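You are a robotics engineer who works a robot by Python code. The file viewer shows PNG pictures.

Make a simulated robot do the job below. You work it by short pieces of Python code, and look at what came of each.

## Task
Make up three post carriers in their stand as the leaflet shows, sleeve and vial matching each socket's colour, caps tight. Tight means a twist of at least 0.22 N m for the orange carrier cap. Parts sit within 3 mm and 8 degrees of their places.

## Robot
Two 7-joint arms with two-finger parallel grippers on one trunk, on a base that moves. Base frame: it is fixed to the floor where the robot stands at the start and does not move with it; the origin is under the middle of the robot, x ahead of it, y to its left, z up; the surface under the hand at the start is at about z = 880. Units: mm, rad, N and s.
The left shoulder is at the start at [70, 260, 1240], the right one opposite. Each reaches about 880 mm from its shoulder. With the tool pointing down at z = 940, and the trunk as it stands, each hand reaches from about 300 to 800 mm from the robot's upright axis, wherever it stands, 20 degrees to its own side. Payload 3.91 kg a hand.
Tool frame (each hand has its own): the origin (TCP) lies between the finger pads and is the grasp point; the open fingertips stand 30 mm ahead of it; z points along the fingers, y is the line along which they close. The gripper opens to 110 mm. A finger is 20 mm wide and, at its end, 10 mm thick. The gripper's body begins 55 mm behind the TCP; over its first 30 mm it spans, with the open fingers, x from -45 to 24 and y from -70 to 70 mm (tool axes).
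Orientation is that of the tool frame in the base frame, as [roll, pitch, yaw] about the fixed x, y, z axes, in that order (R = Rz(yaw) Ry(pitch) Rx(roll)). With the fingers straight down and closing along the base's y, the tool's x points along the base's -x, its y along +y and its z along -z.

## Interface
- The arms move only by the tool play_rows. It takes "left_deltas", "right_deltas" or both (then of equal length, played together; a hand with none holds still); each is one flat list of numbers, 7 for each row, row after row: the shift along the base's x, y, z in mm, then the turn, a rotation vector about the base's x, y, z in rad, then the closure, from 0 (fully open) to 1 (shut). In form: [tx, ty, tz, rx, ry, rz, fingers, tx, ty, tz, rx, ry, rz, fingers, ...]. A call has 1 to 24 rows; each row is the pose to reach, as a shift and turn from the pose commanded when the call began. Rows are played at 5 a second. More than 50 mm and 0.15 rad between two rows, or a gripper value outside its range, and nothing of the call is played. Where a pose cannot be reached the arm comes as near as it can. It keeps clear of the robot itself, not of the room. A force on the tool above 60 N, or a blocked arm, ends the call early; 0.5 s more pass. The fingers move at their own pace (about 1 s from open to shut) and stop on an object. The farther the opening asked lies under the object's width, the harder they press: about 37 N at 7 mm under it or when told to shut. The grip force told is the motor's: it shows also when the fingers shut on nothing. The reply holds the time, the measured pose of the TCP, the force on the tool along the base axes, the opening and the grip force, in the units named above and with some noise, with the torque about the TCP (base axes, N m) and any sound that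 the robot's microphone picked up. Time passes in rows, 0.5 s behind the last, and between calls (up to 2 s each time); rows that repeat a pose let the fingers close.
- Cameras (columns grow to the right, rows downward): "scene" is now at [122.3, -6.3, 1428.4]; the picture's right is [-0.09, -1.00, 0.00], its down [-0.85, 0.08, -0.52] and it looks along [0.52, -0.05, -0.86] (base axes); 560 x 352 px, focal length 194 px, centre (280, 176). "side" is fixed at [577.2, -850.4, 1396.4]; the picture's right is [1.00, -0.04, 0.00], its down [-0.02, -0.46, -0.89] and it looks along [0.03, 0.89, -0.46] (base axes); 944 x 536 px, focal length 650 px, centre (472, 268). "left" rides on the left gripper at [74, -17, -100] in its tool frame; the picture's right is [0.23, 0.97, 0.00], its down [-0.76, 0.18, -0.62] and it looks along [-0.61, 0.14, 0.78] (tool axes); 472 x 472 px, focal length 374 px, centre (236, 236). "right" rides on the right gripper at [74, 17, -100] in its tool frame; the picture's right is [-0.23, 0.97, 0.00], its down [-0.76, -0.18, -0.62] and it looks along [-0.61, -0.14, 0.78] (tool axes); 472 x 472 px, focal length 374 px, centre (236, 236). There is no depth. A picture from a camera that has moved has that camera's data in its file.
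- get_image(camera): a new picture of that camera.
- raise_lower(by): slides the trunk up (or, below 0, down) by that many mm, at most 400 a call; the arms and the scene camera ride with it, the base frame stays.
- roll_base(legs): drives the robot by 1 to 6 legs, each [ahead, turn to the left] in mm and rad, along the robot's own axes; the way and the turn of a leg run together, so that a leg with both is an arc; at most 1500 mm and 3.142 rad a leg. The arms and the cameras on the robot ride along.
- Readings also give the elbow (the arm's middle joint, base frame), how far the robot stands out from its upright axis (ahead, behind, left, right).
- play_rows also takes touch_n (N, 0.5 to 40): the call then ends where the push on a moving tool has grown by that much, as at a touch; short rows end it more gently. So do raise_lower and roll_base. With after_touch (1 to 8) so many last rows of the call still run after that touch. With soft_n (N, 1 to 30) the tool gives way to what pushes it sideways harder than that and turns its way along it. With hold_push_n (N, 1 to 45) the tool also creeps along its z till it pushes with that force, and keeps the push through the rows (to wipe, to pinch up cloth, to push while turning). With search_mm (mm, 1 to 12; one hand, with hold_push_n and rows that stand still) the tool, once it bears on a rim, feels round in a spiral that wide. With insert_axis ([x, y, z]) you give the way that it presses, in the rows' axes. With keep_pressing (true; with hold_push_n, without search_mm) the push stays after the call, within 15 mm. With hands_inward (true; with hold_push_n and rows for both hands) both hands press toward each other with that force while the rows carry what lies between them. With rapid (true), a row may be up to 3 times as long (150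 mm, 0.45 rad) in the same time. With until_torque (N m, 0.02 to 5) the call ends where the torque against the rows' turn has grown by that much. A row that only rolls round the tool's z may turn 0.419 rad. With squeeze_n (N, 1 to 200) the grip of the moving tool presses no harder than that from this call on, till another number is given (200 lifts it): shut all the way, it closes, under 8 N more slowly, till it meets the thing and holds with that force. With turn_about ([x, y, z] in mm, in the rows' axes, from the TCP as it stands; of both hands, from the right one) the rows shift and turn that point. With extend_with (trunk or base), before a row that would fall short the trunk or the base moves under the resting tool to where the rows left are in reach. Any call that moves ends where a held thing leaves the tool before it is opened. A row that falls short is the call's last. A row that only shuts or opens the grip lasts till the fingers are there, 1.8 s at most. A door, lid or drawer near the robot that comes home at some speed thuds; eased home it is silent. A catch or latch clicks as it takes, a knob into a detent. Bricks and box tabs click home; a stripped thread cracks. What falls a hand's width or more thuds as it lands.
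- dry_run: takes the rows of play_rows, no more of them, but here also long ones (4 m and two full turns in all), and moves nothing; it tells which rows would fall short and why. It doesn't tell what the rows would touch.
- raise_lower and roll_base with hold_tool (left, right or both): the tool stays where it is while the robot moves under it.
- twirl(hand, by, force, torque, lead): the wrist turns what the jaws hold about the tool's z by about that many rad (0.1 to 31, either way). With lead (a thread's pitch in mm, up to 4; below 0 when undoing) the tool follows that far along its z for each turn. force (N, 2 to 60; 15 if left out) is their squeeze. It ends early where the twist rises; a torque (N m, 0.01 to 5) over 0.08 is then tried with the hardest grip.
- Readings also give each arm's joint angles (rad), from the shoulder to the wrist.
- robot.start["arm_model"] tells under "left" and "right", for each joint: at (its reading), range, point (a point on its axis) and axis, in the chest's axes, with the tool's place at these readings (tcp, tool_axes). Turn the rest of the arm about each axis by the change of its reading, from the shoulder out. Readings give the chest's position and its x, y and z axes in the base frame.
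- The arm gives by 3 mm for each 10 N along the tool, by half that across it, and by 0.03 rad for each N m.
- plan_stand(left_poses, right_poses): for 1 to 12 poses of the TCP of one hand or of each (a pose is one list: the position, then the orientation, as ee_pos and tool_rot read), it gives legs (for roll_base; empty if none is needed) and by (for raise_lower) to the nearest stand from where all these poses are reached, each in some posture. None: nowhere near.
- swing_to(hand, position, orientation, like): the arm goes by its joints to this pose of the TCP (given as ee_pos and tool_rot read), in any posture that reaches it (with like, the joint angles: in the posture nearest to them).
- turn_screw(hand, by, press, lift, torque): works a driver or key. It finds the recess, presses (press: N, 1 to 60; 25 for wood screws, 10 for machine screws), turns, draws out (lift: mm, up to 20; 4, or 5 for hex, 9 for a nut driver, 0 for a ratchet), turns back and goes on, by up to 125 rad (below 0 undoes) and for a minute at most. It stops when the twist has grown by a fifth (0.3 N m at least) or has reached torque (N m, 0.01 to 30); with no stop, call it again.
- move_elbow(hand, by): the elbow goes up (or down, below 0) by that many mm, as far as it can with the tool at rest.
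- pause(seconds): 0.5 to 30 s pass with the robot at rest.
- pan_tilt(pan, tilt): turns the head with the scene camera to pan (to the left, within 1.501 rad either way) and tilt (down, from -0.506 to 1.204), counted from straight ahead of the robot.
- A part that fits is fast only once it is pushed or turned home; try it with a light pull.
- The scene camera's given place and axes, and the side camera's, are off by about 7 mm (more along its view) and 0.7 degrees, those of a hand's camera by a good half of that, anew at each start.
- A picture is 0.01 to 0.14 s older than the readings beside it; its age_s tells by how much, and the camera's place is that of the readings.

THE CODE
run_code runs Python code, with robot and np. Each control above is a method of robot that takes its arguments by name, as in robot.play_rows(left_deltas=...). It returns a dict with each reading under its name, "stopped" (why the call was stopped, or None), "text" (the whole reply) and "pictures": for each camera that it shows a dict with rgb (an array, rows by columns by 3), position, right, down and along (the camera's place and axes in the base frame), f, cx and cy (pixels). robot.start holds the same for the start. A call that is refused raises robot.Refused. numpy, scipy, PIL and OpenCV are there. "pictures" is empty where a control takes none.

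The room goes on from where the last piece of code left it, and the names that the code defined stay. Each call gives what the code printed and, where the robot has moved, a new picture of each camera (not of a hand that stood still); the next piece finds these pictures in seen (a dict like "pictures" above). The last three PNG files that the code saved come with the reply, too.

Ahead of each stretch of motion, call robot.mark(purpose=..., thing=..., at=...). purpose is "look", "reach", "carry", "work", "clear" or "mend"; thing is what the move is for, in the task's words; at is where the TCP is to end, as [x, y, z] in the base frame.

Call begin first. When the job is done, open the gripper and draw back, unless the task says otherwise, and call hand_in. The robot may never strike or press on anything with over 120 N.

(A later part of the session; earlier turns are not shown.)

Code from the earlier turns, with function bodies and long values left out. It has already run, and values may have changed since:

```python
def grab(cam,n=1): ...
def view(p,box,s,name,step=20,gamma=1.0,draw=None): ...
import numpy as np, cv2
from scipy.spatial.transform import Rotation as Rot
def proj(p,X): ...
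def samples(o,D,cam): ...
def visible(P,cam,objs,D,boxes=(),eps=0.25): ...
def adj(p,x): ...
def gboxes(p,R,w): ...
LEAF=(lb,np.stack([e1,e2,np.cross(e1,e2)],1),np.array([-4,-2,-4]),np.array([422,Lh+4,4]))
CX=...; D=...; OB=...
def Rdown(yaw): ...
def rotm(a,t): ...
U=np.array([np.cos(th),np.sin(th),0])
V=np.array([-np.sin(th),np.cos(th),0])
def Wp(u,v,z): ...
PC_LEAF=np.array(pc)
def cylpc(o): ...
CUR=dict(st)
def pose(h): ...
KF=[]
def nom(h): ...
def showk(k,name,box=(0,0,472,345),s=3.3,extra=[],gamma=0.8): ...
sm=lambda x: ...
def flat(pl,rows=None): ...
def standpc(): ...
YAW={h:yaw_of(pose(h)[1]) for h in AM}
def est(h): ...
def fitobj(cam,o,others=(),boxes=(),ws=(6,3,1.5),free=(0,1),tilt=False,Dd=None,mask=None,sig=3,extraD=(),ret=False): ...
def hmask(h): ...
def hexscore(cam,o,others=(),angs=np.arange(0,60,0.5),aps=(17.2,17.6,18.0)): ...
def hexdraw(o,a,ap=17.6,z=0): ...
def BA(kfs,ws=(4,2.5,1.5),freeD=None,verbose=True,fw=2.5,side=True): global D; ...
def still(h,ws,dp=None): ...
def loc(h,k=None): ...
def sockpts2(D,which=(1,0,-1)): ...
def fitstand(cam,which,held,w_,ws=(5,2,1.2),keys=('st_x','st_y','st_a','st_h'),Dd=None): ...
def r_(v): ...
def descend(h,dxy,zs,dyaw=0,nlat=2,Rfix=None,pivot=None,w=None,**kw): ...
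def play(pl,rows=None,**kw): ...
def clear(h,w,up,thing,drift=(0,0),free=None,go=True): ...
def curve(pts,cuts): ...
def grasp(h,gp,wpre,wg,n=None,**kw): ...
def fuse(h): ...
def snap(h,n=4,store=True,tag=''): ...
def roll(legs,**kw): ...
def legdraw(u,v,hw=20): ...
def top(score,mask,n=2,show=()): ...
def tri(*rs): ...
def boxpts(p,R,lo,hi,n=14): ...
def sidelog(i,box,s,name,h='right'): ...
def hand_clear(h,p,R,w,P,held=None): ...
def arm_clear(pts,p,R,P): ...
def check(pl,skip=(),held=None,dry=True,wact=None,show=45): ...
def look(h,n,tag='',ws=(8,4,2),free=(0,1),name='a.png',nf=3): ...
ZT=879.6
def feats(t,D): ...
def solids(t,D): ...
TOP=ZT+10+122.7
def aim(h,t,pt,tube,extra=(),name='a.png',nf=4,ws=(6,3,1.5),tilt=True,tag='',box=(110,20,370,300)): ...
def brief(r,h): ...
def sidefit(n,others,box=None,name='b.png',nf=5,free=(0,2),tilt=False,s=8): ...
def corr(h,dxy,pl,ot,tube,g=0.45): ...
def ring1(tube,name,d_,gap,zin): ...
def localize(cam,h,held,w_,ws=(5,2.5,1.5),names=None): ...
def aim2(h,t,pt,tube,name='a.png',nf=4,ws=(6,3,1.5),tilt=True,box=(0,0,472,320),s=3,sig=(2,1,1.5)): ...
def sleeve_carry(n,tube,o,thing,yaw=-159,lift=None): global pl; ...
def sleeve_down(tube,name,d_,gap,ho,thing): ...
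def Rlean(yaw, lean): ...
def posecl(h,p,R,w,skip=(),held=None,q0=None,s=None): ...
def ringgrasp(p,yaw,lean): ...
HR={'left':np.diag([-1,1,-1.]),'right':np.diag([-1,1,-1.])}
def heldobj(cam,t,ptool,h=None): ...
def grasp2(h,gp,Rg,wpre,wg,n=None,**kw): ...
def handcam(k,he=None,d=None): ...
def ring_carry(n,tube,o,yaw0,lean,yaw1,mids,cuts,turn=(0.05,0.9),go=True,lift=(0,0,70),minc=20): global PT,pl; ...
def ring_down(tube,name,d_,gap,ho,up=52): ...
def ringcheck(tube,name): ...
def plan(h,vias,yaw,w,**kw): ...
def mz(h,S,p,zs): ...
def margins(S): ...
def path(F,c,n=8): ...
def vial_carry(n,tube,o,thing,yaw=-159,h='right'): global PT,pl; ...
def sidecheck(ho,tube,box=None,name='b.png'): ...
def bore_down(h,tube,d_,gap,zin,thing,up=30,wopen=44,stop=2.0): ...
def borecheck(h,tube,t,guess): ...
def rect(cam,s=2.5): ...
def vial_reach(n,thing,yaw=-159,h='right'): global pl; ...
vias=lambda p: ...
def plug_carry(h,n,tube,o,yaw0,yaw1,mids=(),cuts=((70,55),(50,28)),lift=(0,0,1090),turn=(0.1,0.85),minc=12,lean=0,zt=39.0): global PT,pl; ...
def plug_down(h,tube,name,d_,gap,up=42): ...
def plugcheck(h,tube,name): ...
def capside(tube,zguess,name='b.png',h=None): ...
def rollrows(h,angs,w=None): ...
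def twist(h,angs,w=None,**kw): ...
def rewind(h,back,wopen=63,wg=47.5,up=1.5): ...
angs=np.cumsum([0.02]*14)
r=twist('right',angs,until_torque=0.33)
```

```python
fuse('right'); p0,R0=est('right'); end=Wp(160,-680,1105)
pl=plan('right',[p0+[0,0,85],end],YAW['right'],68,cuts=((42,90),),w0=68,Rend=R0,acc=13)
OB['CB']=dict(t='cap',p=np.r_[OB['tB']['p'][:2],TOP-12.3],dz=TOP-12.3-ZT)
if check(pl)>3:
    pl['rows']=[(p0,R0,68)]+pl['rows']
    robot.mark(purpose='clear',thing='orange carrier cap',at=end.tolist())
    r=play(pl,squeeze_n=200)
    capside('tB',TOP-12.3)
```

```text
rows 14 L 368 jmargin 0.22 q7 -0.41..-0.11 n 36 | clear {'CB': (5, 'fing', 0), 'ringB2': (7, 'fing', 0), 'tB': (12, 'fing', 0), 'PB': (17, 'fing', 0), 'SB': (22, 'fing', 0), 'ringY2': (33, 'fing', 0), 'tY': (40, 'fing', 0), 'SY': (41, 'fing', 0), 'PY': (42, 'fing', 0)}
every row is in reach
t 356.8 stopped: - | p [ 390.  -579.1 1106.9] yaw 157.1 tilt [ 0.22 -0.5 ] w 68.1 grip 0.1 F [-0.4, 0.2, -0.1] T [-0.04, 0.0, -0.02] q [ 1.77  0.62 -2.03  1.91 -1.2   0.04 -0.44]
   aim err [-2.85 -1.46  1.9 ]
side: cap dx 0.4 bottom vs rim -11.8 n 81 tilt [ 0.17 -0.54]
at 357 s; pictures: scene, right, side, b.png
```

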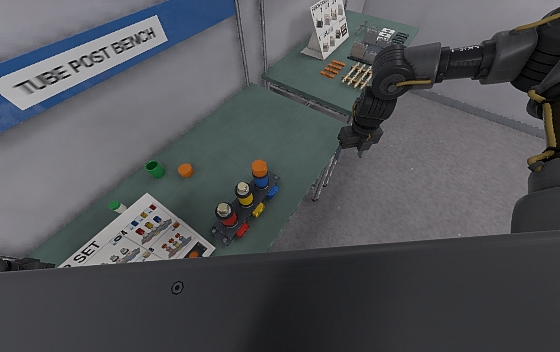

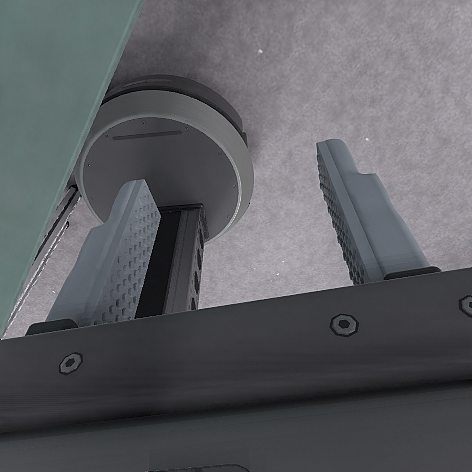

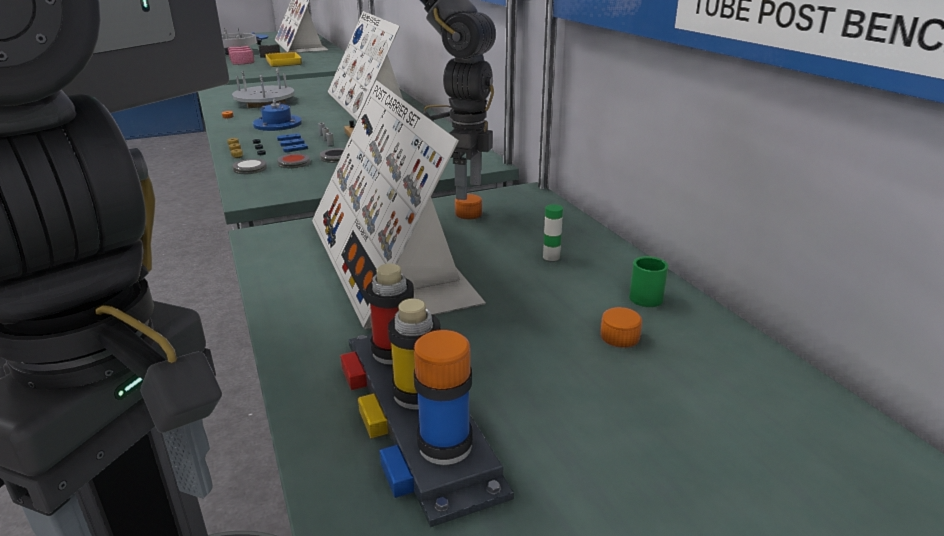

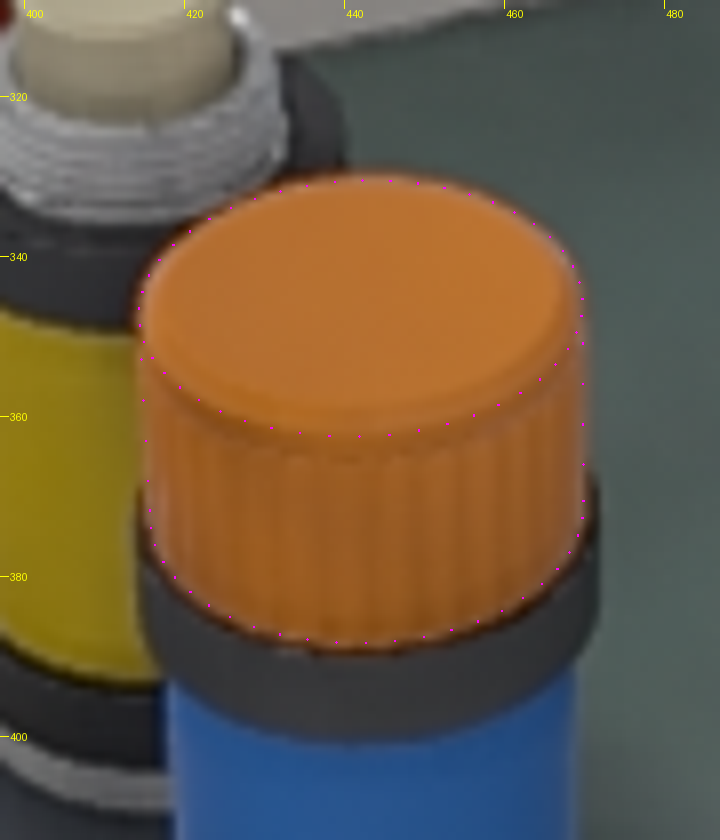

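```python
def cap_carry(h,n,tube,o,yaw0,yaw1,mids=(),cuts=((70,55),(50,28)),lift=(0,0,1090),turn=(0.1,0.9),minc=20,zt=37.0):
    global pl,PT
    Rg=Rdown(np.radians(yaw0)); gp=np.r_[o['p'][:2],0.5*(ZT+o['p'][2])+zt]; PT=np.array([0,0,zt-0.5])
    hover=np.r_[OB[tube]['p'][:2],TOP+21+zt]
    vias=lambda p:[np.r_[p[:2],lift[2]]+U*lift[0]+V*lift[1]]+list(mids)+[hover+[0,0,36],hover]
    pl=plan(h,vias(gp),yaw1,47.5,cuts=cuts,w0=47.5,start=(gp,Rg),turn=turn)
    if check(pl,skip=(n,tube,'P'+tube[1]),held=(27,5,zt),wact=53,dry=False)<=minc or len(pl['rows'])>24: return
    r=grasp2(h,gp,Rg,66,47.5); k,c=fuse(h)
    HR[h]=c['R'].T@Rot.from_euler('z',np.radians(yaw0)).as_matrix()
    pl=plan(h,vias(c['p']),yaw1,47.5,cuts=cuts,w0=47.5,turn=turn)
    if check(pl,skip=(n,),held=(27,5,zt),wact=53)>4 and 51<r[h+'_width']<55.5:
        robot.mark(purpose='carry',thing='orange carrier cap',at=[*hover[:2],hover[2]-27])
        r=play(pl); OB.pop(n)
        dxy,gap,ho,ot=aim2(h,'cap',PT,tube,box=(80,0,400,300),s=3,tilt=False,sig=(2,1,1.0)); return corr(h,dxy,pl,ot,tube),gap,ho
k,c,o=look('left','capC',free=(0,1,2))
res=cap_carry('left','capC','tR',o,-20,-72,mids=[Wp(705,-345,1115)],cuts=((90,110),(170,150),(55,28)),lift=(12,0,1070)); print(res and res[:2])
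if res: sidecheck(res[2],'tR')
```

```text
capC [605.77 368.53 879.2 ] n 76 med 0.29 vs map [ 0.59  0.33 -0.23] in tool [-0.45 -0.49 79.89]
rows 24 L 849 jmargin 0.01 q7 1.69..2.75 n 84 | clear {'ringR2': (36, 'held', 83)}
t 359.2 stopped: - | p [604.5 368.1 916.2] yaw -20.4 tilt [-0.13 -0.17] w 53.1 grip 29.4 F [-0.2, -1.0, 0.5] T [0.01, -0.02, 0.0] q [ 1.35  1.58 -2.4   1.6  -0.52 -0.02  1.75]
   aim err [-1.27 -0.43 -0.2 ]
   vs cmd chain [-1.71  0.71  1.15] [-0.03  0.24 -0.59]
rows 24 L 850 jmargin 0.03 q7 1.68..2.74 n 84 | clear {'PR': (9, 'held', 83), 'tR': (22, 'held', 83), 'ringR2': (36, 'held', 83)}
every row is in reach
t 364.5 stopped: - | p [ 494.2 -147.  1069.8] yaw -72.1 tilt [0.14 0.05] w 53.1 grip 28.7 F [-1.0, -0.9, -0.9] T [-0.01, 0.04, 0.02] q [ 1.66  0.35 -2.04  2.29 -1.18 -0.22  2.73]
   aim err [ 1.11 -0.81 -0.5 ]
   vs cmd chain [-0.36  0.12  0.14] [ 0.14 -0.01 -0.64]
held in tool [ 0.5  -0.34 35.45] axis [-0.44 -0.03] n 58 med 0.43 | loc [-1.19 -0.21 -0.71] [-0.06 -0.05  0.02] n 239 med 0.39
dxy [0.42 0.2 ] gap 21.7
transient [-0.08 -0.58] -> correction [ 0.38 -0.06]
(array([ 0.38, -0.06]), np.float64(21.741206914702516))
side: held [ 494.26 -146.04 1032.34] n 58 [-3.91 -1.85] tube [ 492.95 -146.19  888.85] n 103 | dx -1.31 gap 20.8
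at 364 s; pictures: scene, left, side, a.png, b.png
```

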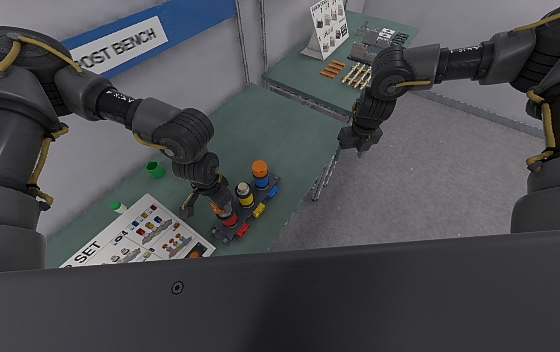

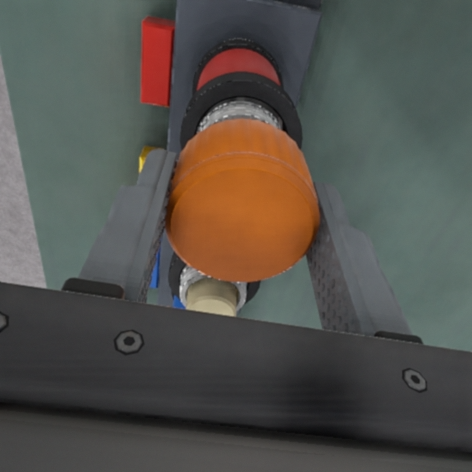

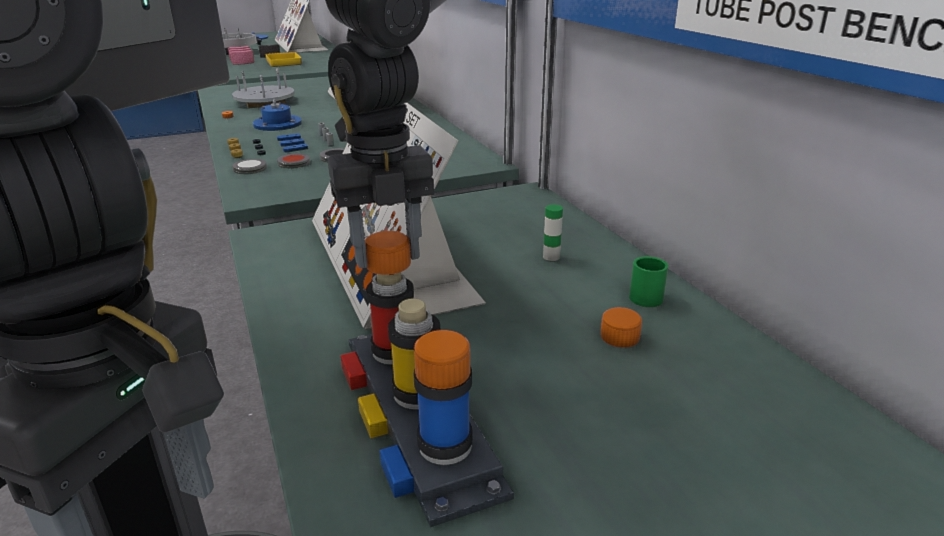

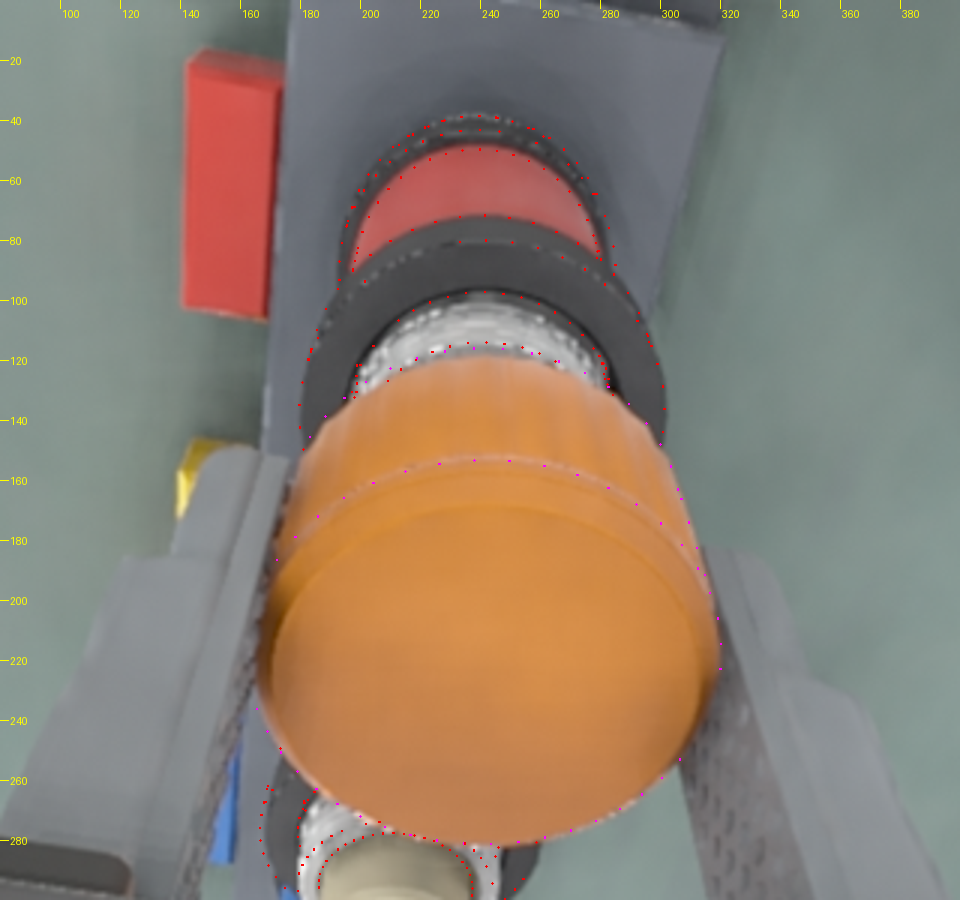

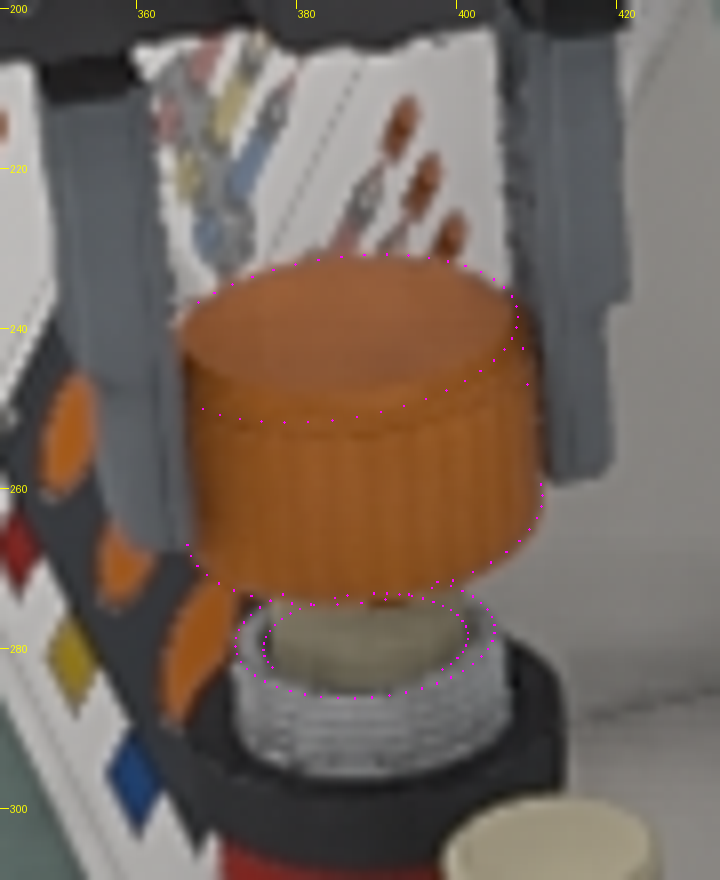

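```python
def capaim(h,tube,pt):
    k=KF[-1]; c=loc(h); bx=gboxes(c['p'],c['R'],k['w']); hm=hmask(h)
    def mask(q):
        cq=proj(c,c['p']+c['R']@(np.array(pt)-[0,0,30.6])).ravel()
        return hm(q)&~((np.abs(q[:,0]-cq[0])<66)&(q[:,1]<cq[1])&(np.hypot((q[:,0]-cq[0])/76,(q[:,1]-cq[1])/64)<1.17))
    ho=fitobj(c,heldobj(c,'cap',pt),boxes=bx,mask=mask,ws=(6,3,1.5),free=(0,1,2),sig=(2,1,1.0))
    v,n,med,P=localize(c,h,[ho],k['w']); Rv=Rot.from_rotvec(v[3:]).as_matrix(); pm=c['position']+v[:3]+Rv@(ho['p']-c['position'])
    dxy=(OB[tube]['p']-pm)[:2]; gap=pm[2]-OB[tube]['p'][2]-D['b_h']
    print('held',c['R'].T@(ho['p']-c['p']),'n',ho['n'],'med %.2f'%ho['rms'],'dxy',dxy,'gap %.1f'%gap,'loc',v[:3],med)
    Ph,_=samples(ho,D,c); Ph=Ph[visible(Ph,c,[ho],D,bx)]; Ph=Ph[mask(proj(c,Ph))]
    view(c,(140,60,340,300),4,'a.png',gamma=0.7,draw=[(Ph,(255,0,255)),((P-c['position']-v[:3])@Rv+c['position'],(255,0,0))])
    sd=adj(grab('side',8),CX['side']); bx=[LEAF]+gboxes(*pose('left'),CUR['left_width'])+gboxes(*pose('right'),CUR['right_width'])
    oth=[OB[n] for n in OB if n[0] in 'tSCP' or n.startswith('ring')]; hh=dict(ho); hh.pop('B')
    a=fitobj(sd,hh,others=oth,boxes=bx,free=(0,2),ws=(3,2,1.5),sig=(3,3)); b=fitobj(sd,OB[tube],others=[a]+[o_ for o_ in oth if o_ is not OB[tube]],boxes=bx,free=(0,2),ws=(3,2,1.5),sig=(3,3))
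    print('side dx %.2f gap %.1f'%(b['p'][0]-a['p'][0],a['p'][2]-b['p'][2]-D['b_h']))
    return dxy,gap,ho
dxy,gap,ho=capaim('left','tR',[-0.5,0,36.5])
```

```text
held [-0.62  0.33 36.31] n 45 med 0.47 dxy [-0.62  1.07] gap 20.9 loc [-1.13 -0.22 -0.73] 0.38208822509261287
side dx -0.91 gap 20.8
at 364 s; pictures: a.png
```

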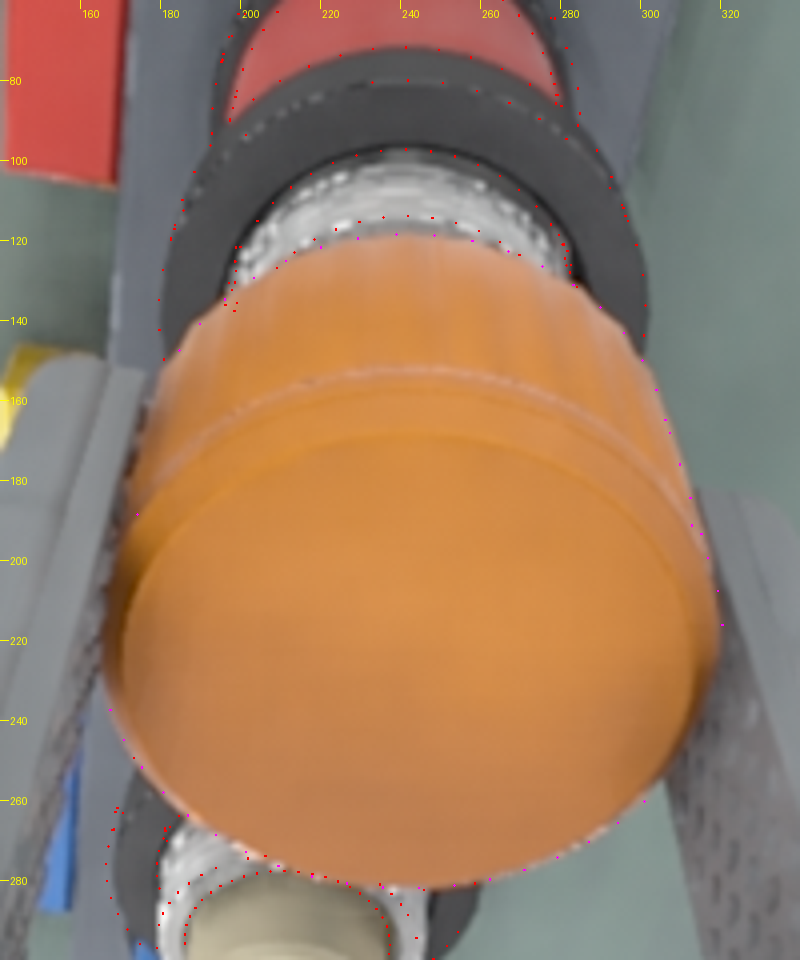

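```python
def cap_down(h,tube,d_,gap,zin):
    zs=[gap*0.15,gap*0.4,gap*0.65,gap-3,gap,gap+2.5,gap+4.5,gap+6,gap+7.5,gap+9,gap+10.5]
    z_before=est(h)[0][2]; r=descend(h,d_,zs,touch_n=4)
    k,c=fuse(h); went=z_before-c['p'][2]; print('went %.1f; cap bottom vs rim %.1f / %.1f'%(went,gap-went,c['p'][2]-zin-TOP)); print([l for l in r['text'].split('\n') if 'allow' in l])
    p,R=pose(h); s=tube[1]; clouds={n:cylpc(o_) for n,o_ in OB.items() if n not in(tube,'S'+s,'P'+s,'ring'+s+'1','ring'+s+'2')}; clouds['leaf']=PC_LEAF
    print(sorted([min((round(min(hand_clear(h,p-[0,0,8],rotm([0,0,-1],a)@R,63,P).values())),n,round(a,1)) for a in np.arange(0,6.2,0.2)) for n,P in clouds.items()])[:4])
    return gap-went
dz=cap_down('left','tR',np.array([-0.7,0.8]),20.9,36.3)
capside('tR',TOP-6)
angs=np.cumsum([0.1,0.25]+[0.38]*13+[0.25,0.1]); print(angs[-1]); print(robot.dry_run(left_deltas=rollrows('left',angs))['text'])
```

```text
t 367.1 stopped: stopped in row 11 (left hand): the force on the tool changed by as much as was asked; the comma | p [ 492.6 -145.9 1042.6] yaw -72.1 tilt [0.03 0.01] w 53.1 grip 29.2 F [-0.3, 0.0, 0.2] T [0.0, 0.06, 0.0] q [ 1.59  0.35 -2.06  2.25 -1.18 -0.28  2.68]
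   aim err [-0.77 -0.28  4.08]
went 27.0; cap bottom vs rim -6.1 / -5.7
["left joints allow a turn about the tool's z of: [5.585, -0.175]"]
[(24, 'ringY2', np.float64(4.4)), (31, 'tY', np.float64(4.4)), (32, 'PY', np.float64(1.2)), (34, 'SY', np.float64(1.2))]
side: cap dx 0.4 bottom vs rim -5.9 n 49 tilt [-0.01 -1.28]
5.639999999999999
every row is in reach
at 367 s; pictures: scene, left, side, b.png
```

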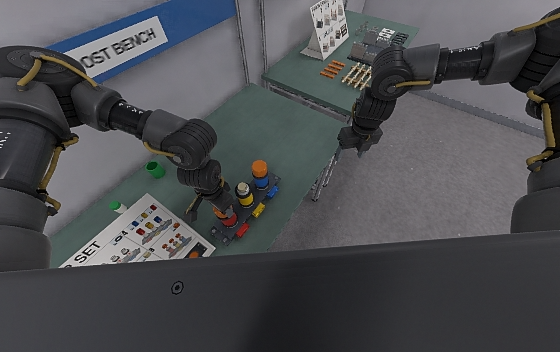

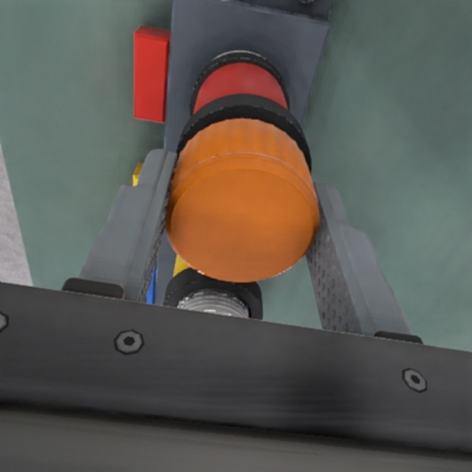

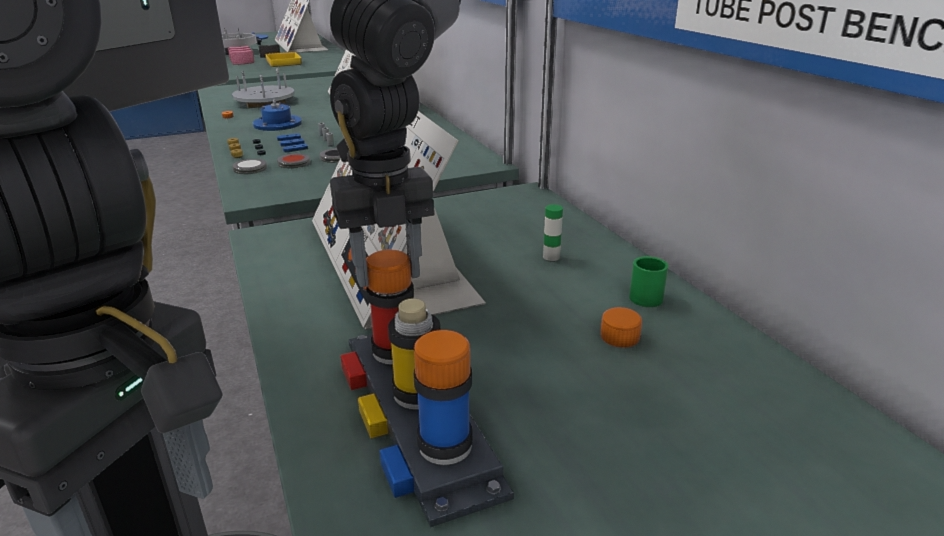

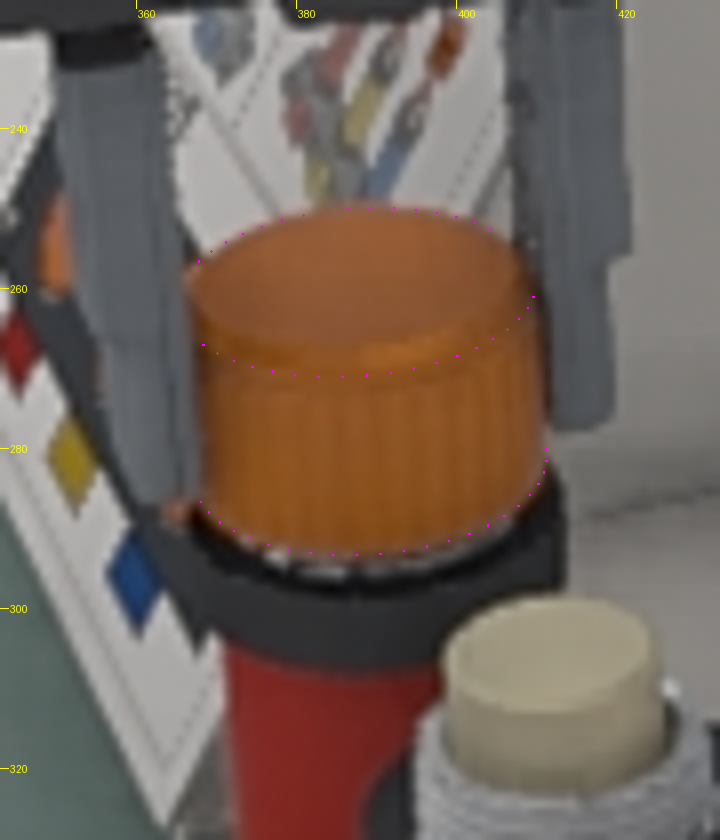

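```python
def prof(total,v=0.33):
    n=int(np.ceil((total-0.65)/v)); return np.cumsum([0.1,0.22]+[(total-0.65)/n]*n+[0.22,0.11])
robot.mark(purpose='work',thing='orange carrier cap',at=(pose('left')[0]-[0,0,6]).tolist())
y_start=YAW['left']; tot=0
r=twist('left',prof(5.35),hold_push_n=5,until_torque=0.15,squeeze_n=13); tot+=np.radians(y_start-YAW['left'])
a=capside('tR',TOP-9,name='a.png')
if not r['stopped']:
    r=rewind('left',5.0,up=1.5)
    if not r['stopped'] and 51<r['left_width']<55:
        y_=YAW['left']; r=twist('left',prof(5.0),hold_push_n=4,until_torque=0.15); tot+=np.radians(y_-YAW['left'])
        a=capside('tR',TOP-11.5)
print(tot)
```

```text
t 371.4 stopped: - | p [ 492.3 -144.7 1041.1] yaw -18.3 tilt [ 0.04 -0.05] w 53.1 grip 16.2 F [-0.8, -1.0, 3.5] T [-0.16, 0.15, 0.06] q [ 1.56  0.36 -2.02  2.24 -1.22 -0.29 -2.67]
turned 5.345 rad, dz -1.5
left joints allow a turn about the tool's z of: [0.349, -5.585]
stops so far: 3
side: cap dx 0.0 bottom vs rim -8.4 n 42 tilt [-0.06 -1.67]
t 376.6 stopped: - | p [ 492.7 -144.8 1039. ] yaw -91.6 tilt [0.38 0.05] w 53.1 grip 10.5 F [0.1, -0.2, 0.1] T [0.01, -0.04, 0.01] q [ 1.54  0.36 -2.    2.24 -1.24 -0.29  2.34]
["left joints allow a turn about the tool's z of: [5.236, -0.698]"]
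t 380.6 stopped: - | p [ 492.8 -146.2 1037.5] yaw -18.8 tilt [ 0.33 -0.27] w 53.1 grip 10.9 F [-1.2, -0.9, 3.8] T [-0.12, 0.06, 0.05] q [ 1.52  0.38 -1.97  2.24 -1.26 -0.3  -2.68]
turned 5.011 rad, dz -1.5
left joints allow a turn about the tool's z of: [0.349, -5.585]
stops so far: 3
side: cap dx 0.3 bottom vs rim -11.1 n 36 tilt [-0.16 -0.64]
10.356370614359175
at 381 s; pictures: scene, left, side, a.png, b.png
```

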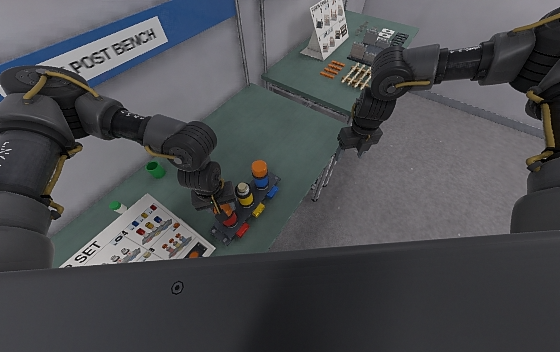

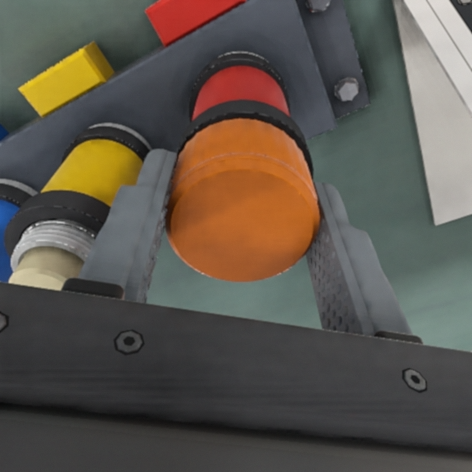

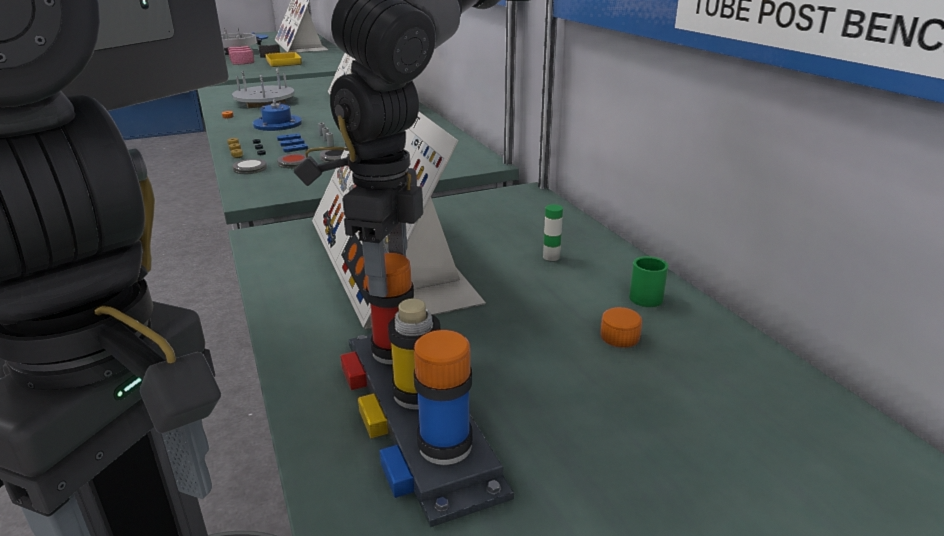

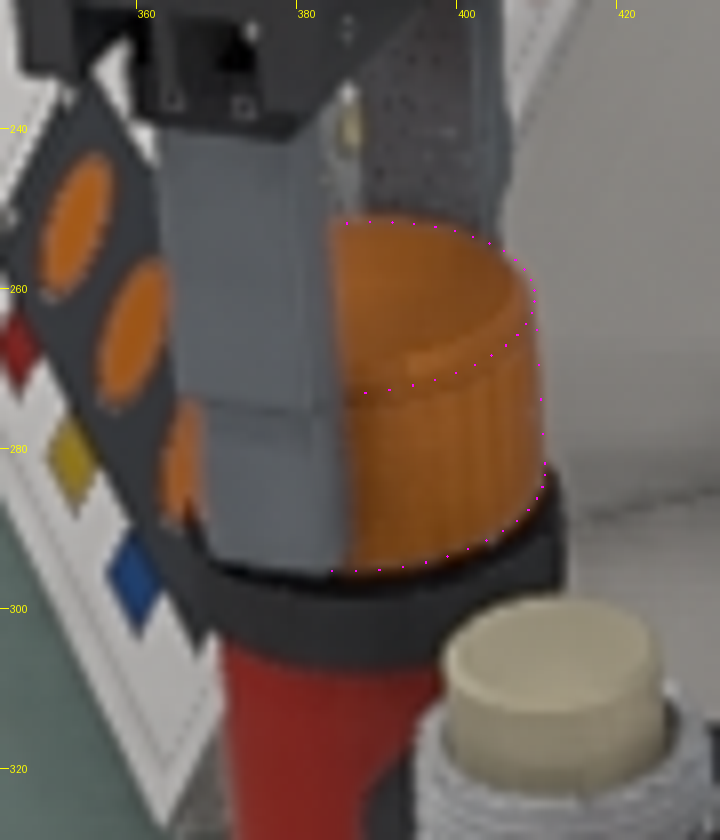

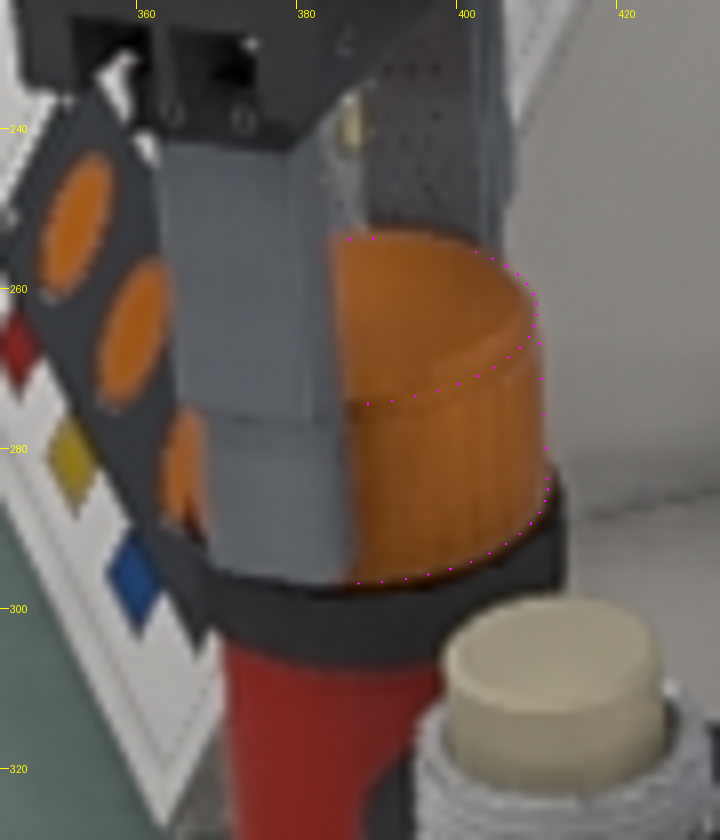

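```python
r=rewind('left',3.3,up=1.5)
if not r['stopped'] and 51<r['left_width']<55:
    angs=np.cumsum([0.1,0.22,0.3,0.3,0.3,0.3,0.2,0.12]+[0.07]*16)
    y_=YAW['left']; r=twist('left',angs,hold_push_n=4,until_torque=0.33,squeeze_n=17); tot+=np.radians(y_-YAW['left']); print(tot)
    a=capside('tR',TOP-12)
```

```text
t 384.7 stopped: - | p [ 492.7 -146.3 1037.8] yaw 170.8 tilt [ 0.45 -0.46] w 53.6 grip 10.2 F [0.8, -0.5, 0.9] T [-0.03, -0.07, -0.03] q [ 1.57  0.36 -2.04  2.26 -1.2  -0.3   0.64]
["left joints allow a turn about the tool's z of: [3.491, -2.269]"]
t 388.6 stopped: stopped in row 17 (left hand): the torque grew by the amount asked; the commanded pose is now t | p [ 493.5 -145.7 1037.2] yaw 34.8 tilt [ 0.23 -0.02] w 53.6 grip 14.0 F [0.7, -1.4, -0.2] T [0.08, -0.03, 0.03] q [ 1.56  0.36 -2.02  2.25 -1.22 -0.29 -1.74]
turned 2.374 rad, dz -0.6
left joints allow a turn about the tool's z of: [1.222, -4.712]
stops so far: 3
stopped in row 17 (left hand): the torque grew by the amount asked; the commanded pose is now the measured one
12.730370614359177
side: cap dx -0.4 bottom vs rim -11.4 n 41 tilt [ 0.14 -0.5 ]
at 389 s; pictures: scene, left, side, b.png
```

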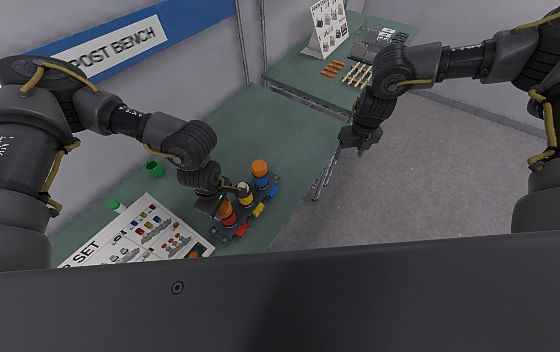

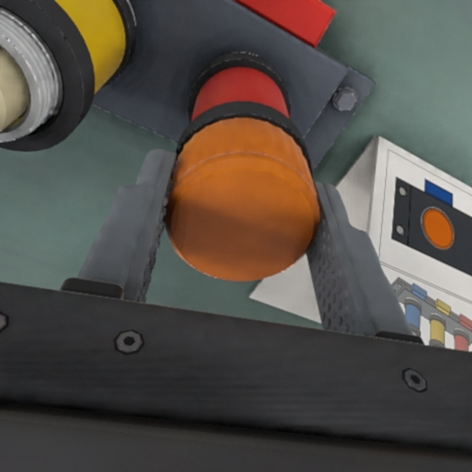

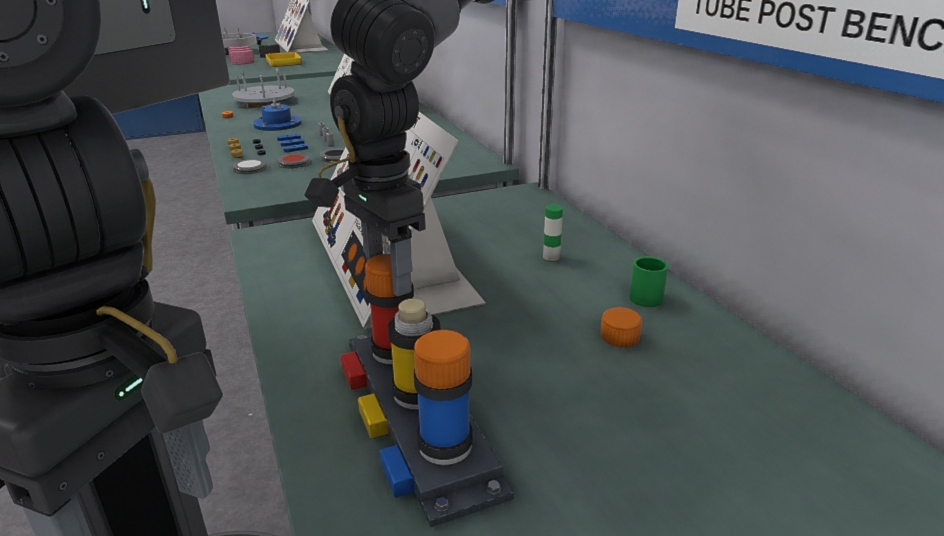

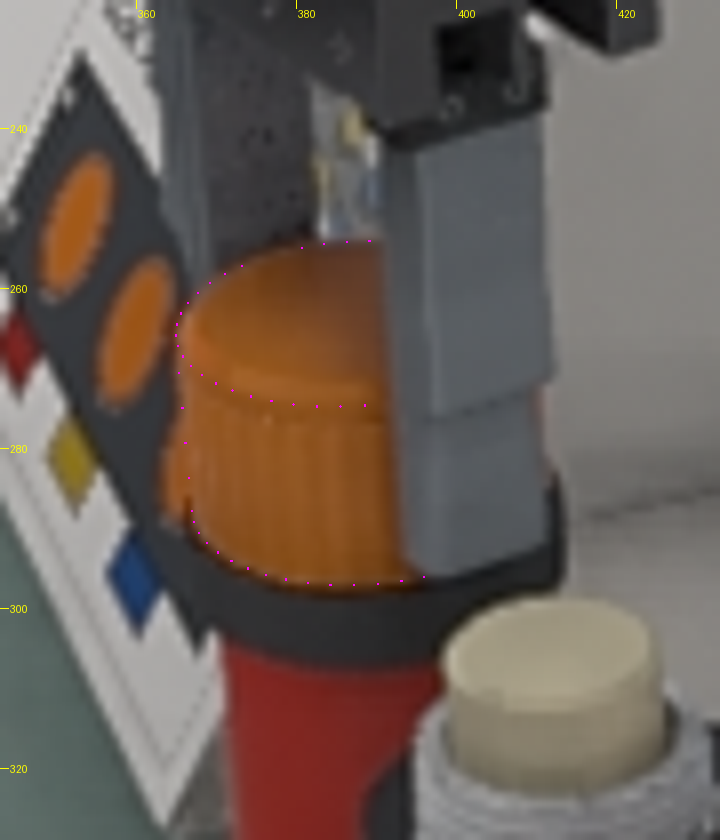

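```python
print(YAW)
OB['CR']=dict(t='cap',p=np.r_[OB['tR']['p'][:2],TOP-12],dz=TOP-12-ZT)
r=clear('left',68,58,'orange carrier cap',go=False); r=play(r,squeeze_n=200)
capside('tR',TOP-12)
fuse('left'); p0=est('left')[0]
g=np.r_[OB['capB']['p'][:2],ZT+37]
pl=plan('left',[np.r_[g[:2],p0[2]],g+[0,0,42]],-190,76,cuts=((150,85),),turn=(0.0,0.92),wwin=(0.2,0.8))
print(check(pl))
```

```text
{'left': np.float64(-325.18750528615067), 'right': np.float64(-202.8610160257199)}
t 390.6 stopped: - | p [ 491.9 -146.3 1095.2] yaw 34.9 tilt [ 0.39 -0.26] w 67.5 grip 0.0 F [-0.2, 0.9, 0.4] T [0.01, 0.01, 0.05] q [ 1.74  0.36 -2.    2.36 -1.19 -0.15 -1.63]
   aim err [-1.6 -0.6  0. ]
side: cap dx -0.2 bottom vs rim -12.0 n 76 tilt [ 0.9  -1.06]
rows 20 L 415 jmargin 0.24 q7 -1.63..-0.60 n 41 | clear {'capB': (22, 'fing', 40), 'CR': (34, 'fing', 4), 'PR': (42, 'fing', 3)}
every row is in reach
21.642800104973883
at 391 s; pictures: scene, left, side, b.png
```

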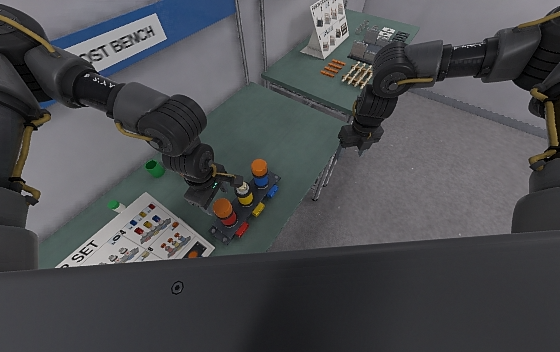

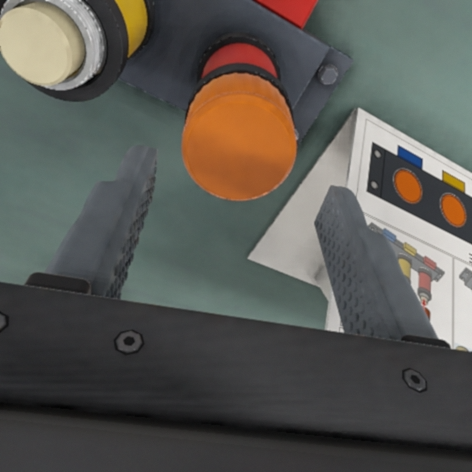

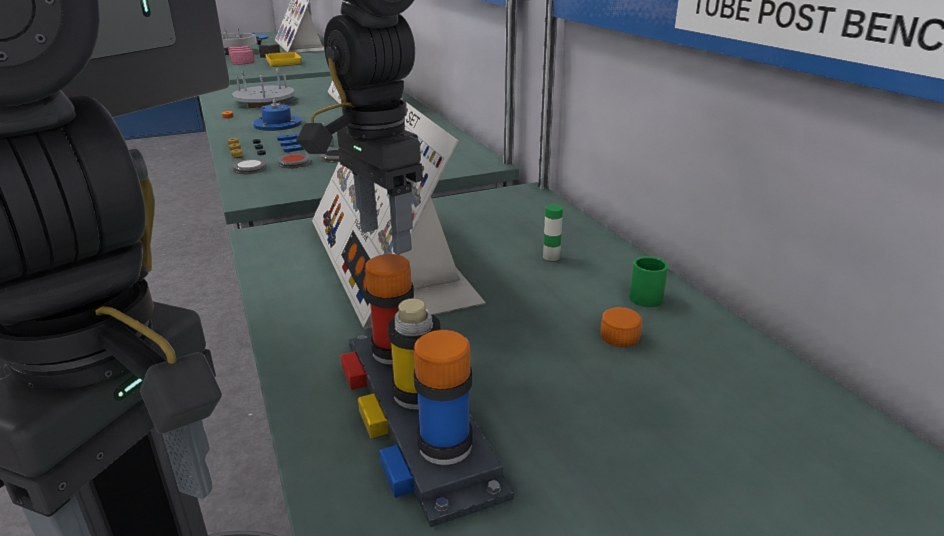

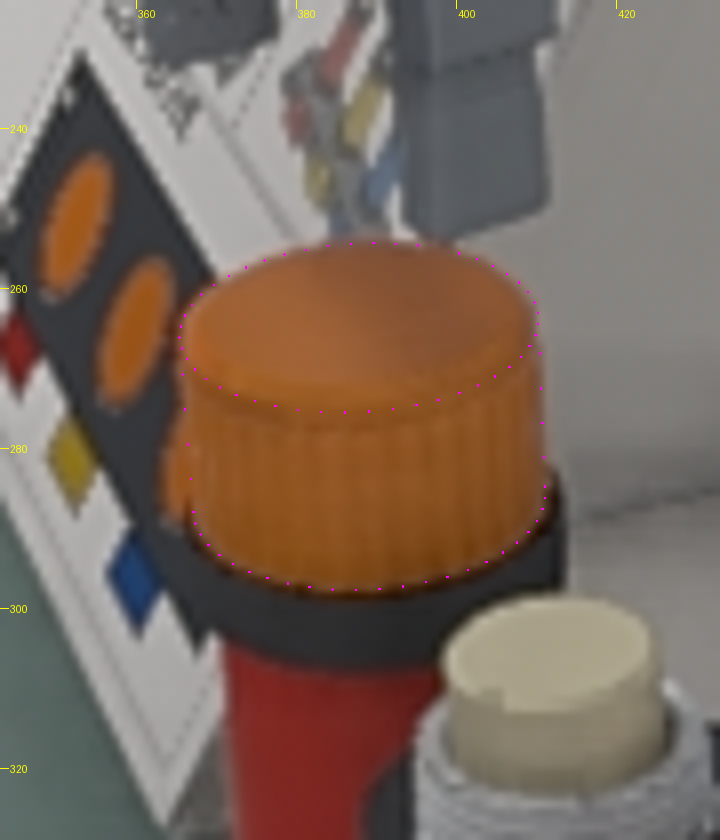

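```python
robot.mark(purpose='reach',thing='orange carrier cap',at=g.tolist())
r=play(pl)
k,c,o=look('left','capB',free=(0,1,2))
```

```text
t 395.0 stopped: - | p [807.8 -89.2 958.9] yaw 169.8 tilt [0.01 0.03] w 75.7 grip 0.2 F [-0.4, 0.4, 0.3] T [0.03, 0.01, 0.02] q [ 1.39  0.54 -1.97  1.01 -1.07  0.12 -0.68]
   aim err [ 1.3  -0.36  0.3 ]
   vs cmd chain [1.8  0.58 0.81] [ 0.    0.08 -0.17]
capB [806.73 -87.51 879.6 ] n 76 med 0.28 vs map [0.22 1.32 0.16] in tool [-0.77  0.01 80.08]
at 395 s; pictures: scene, left, side, a.png
```

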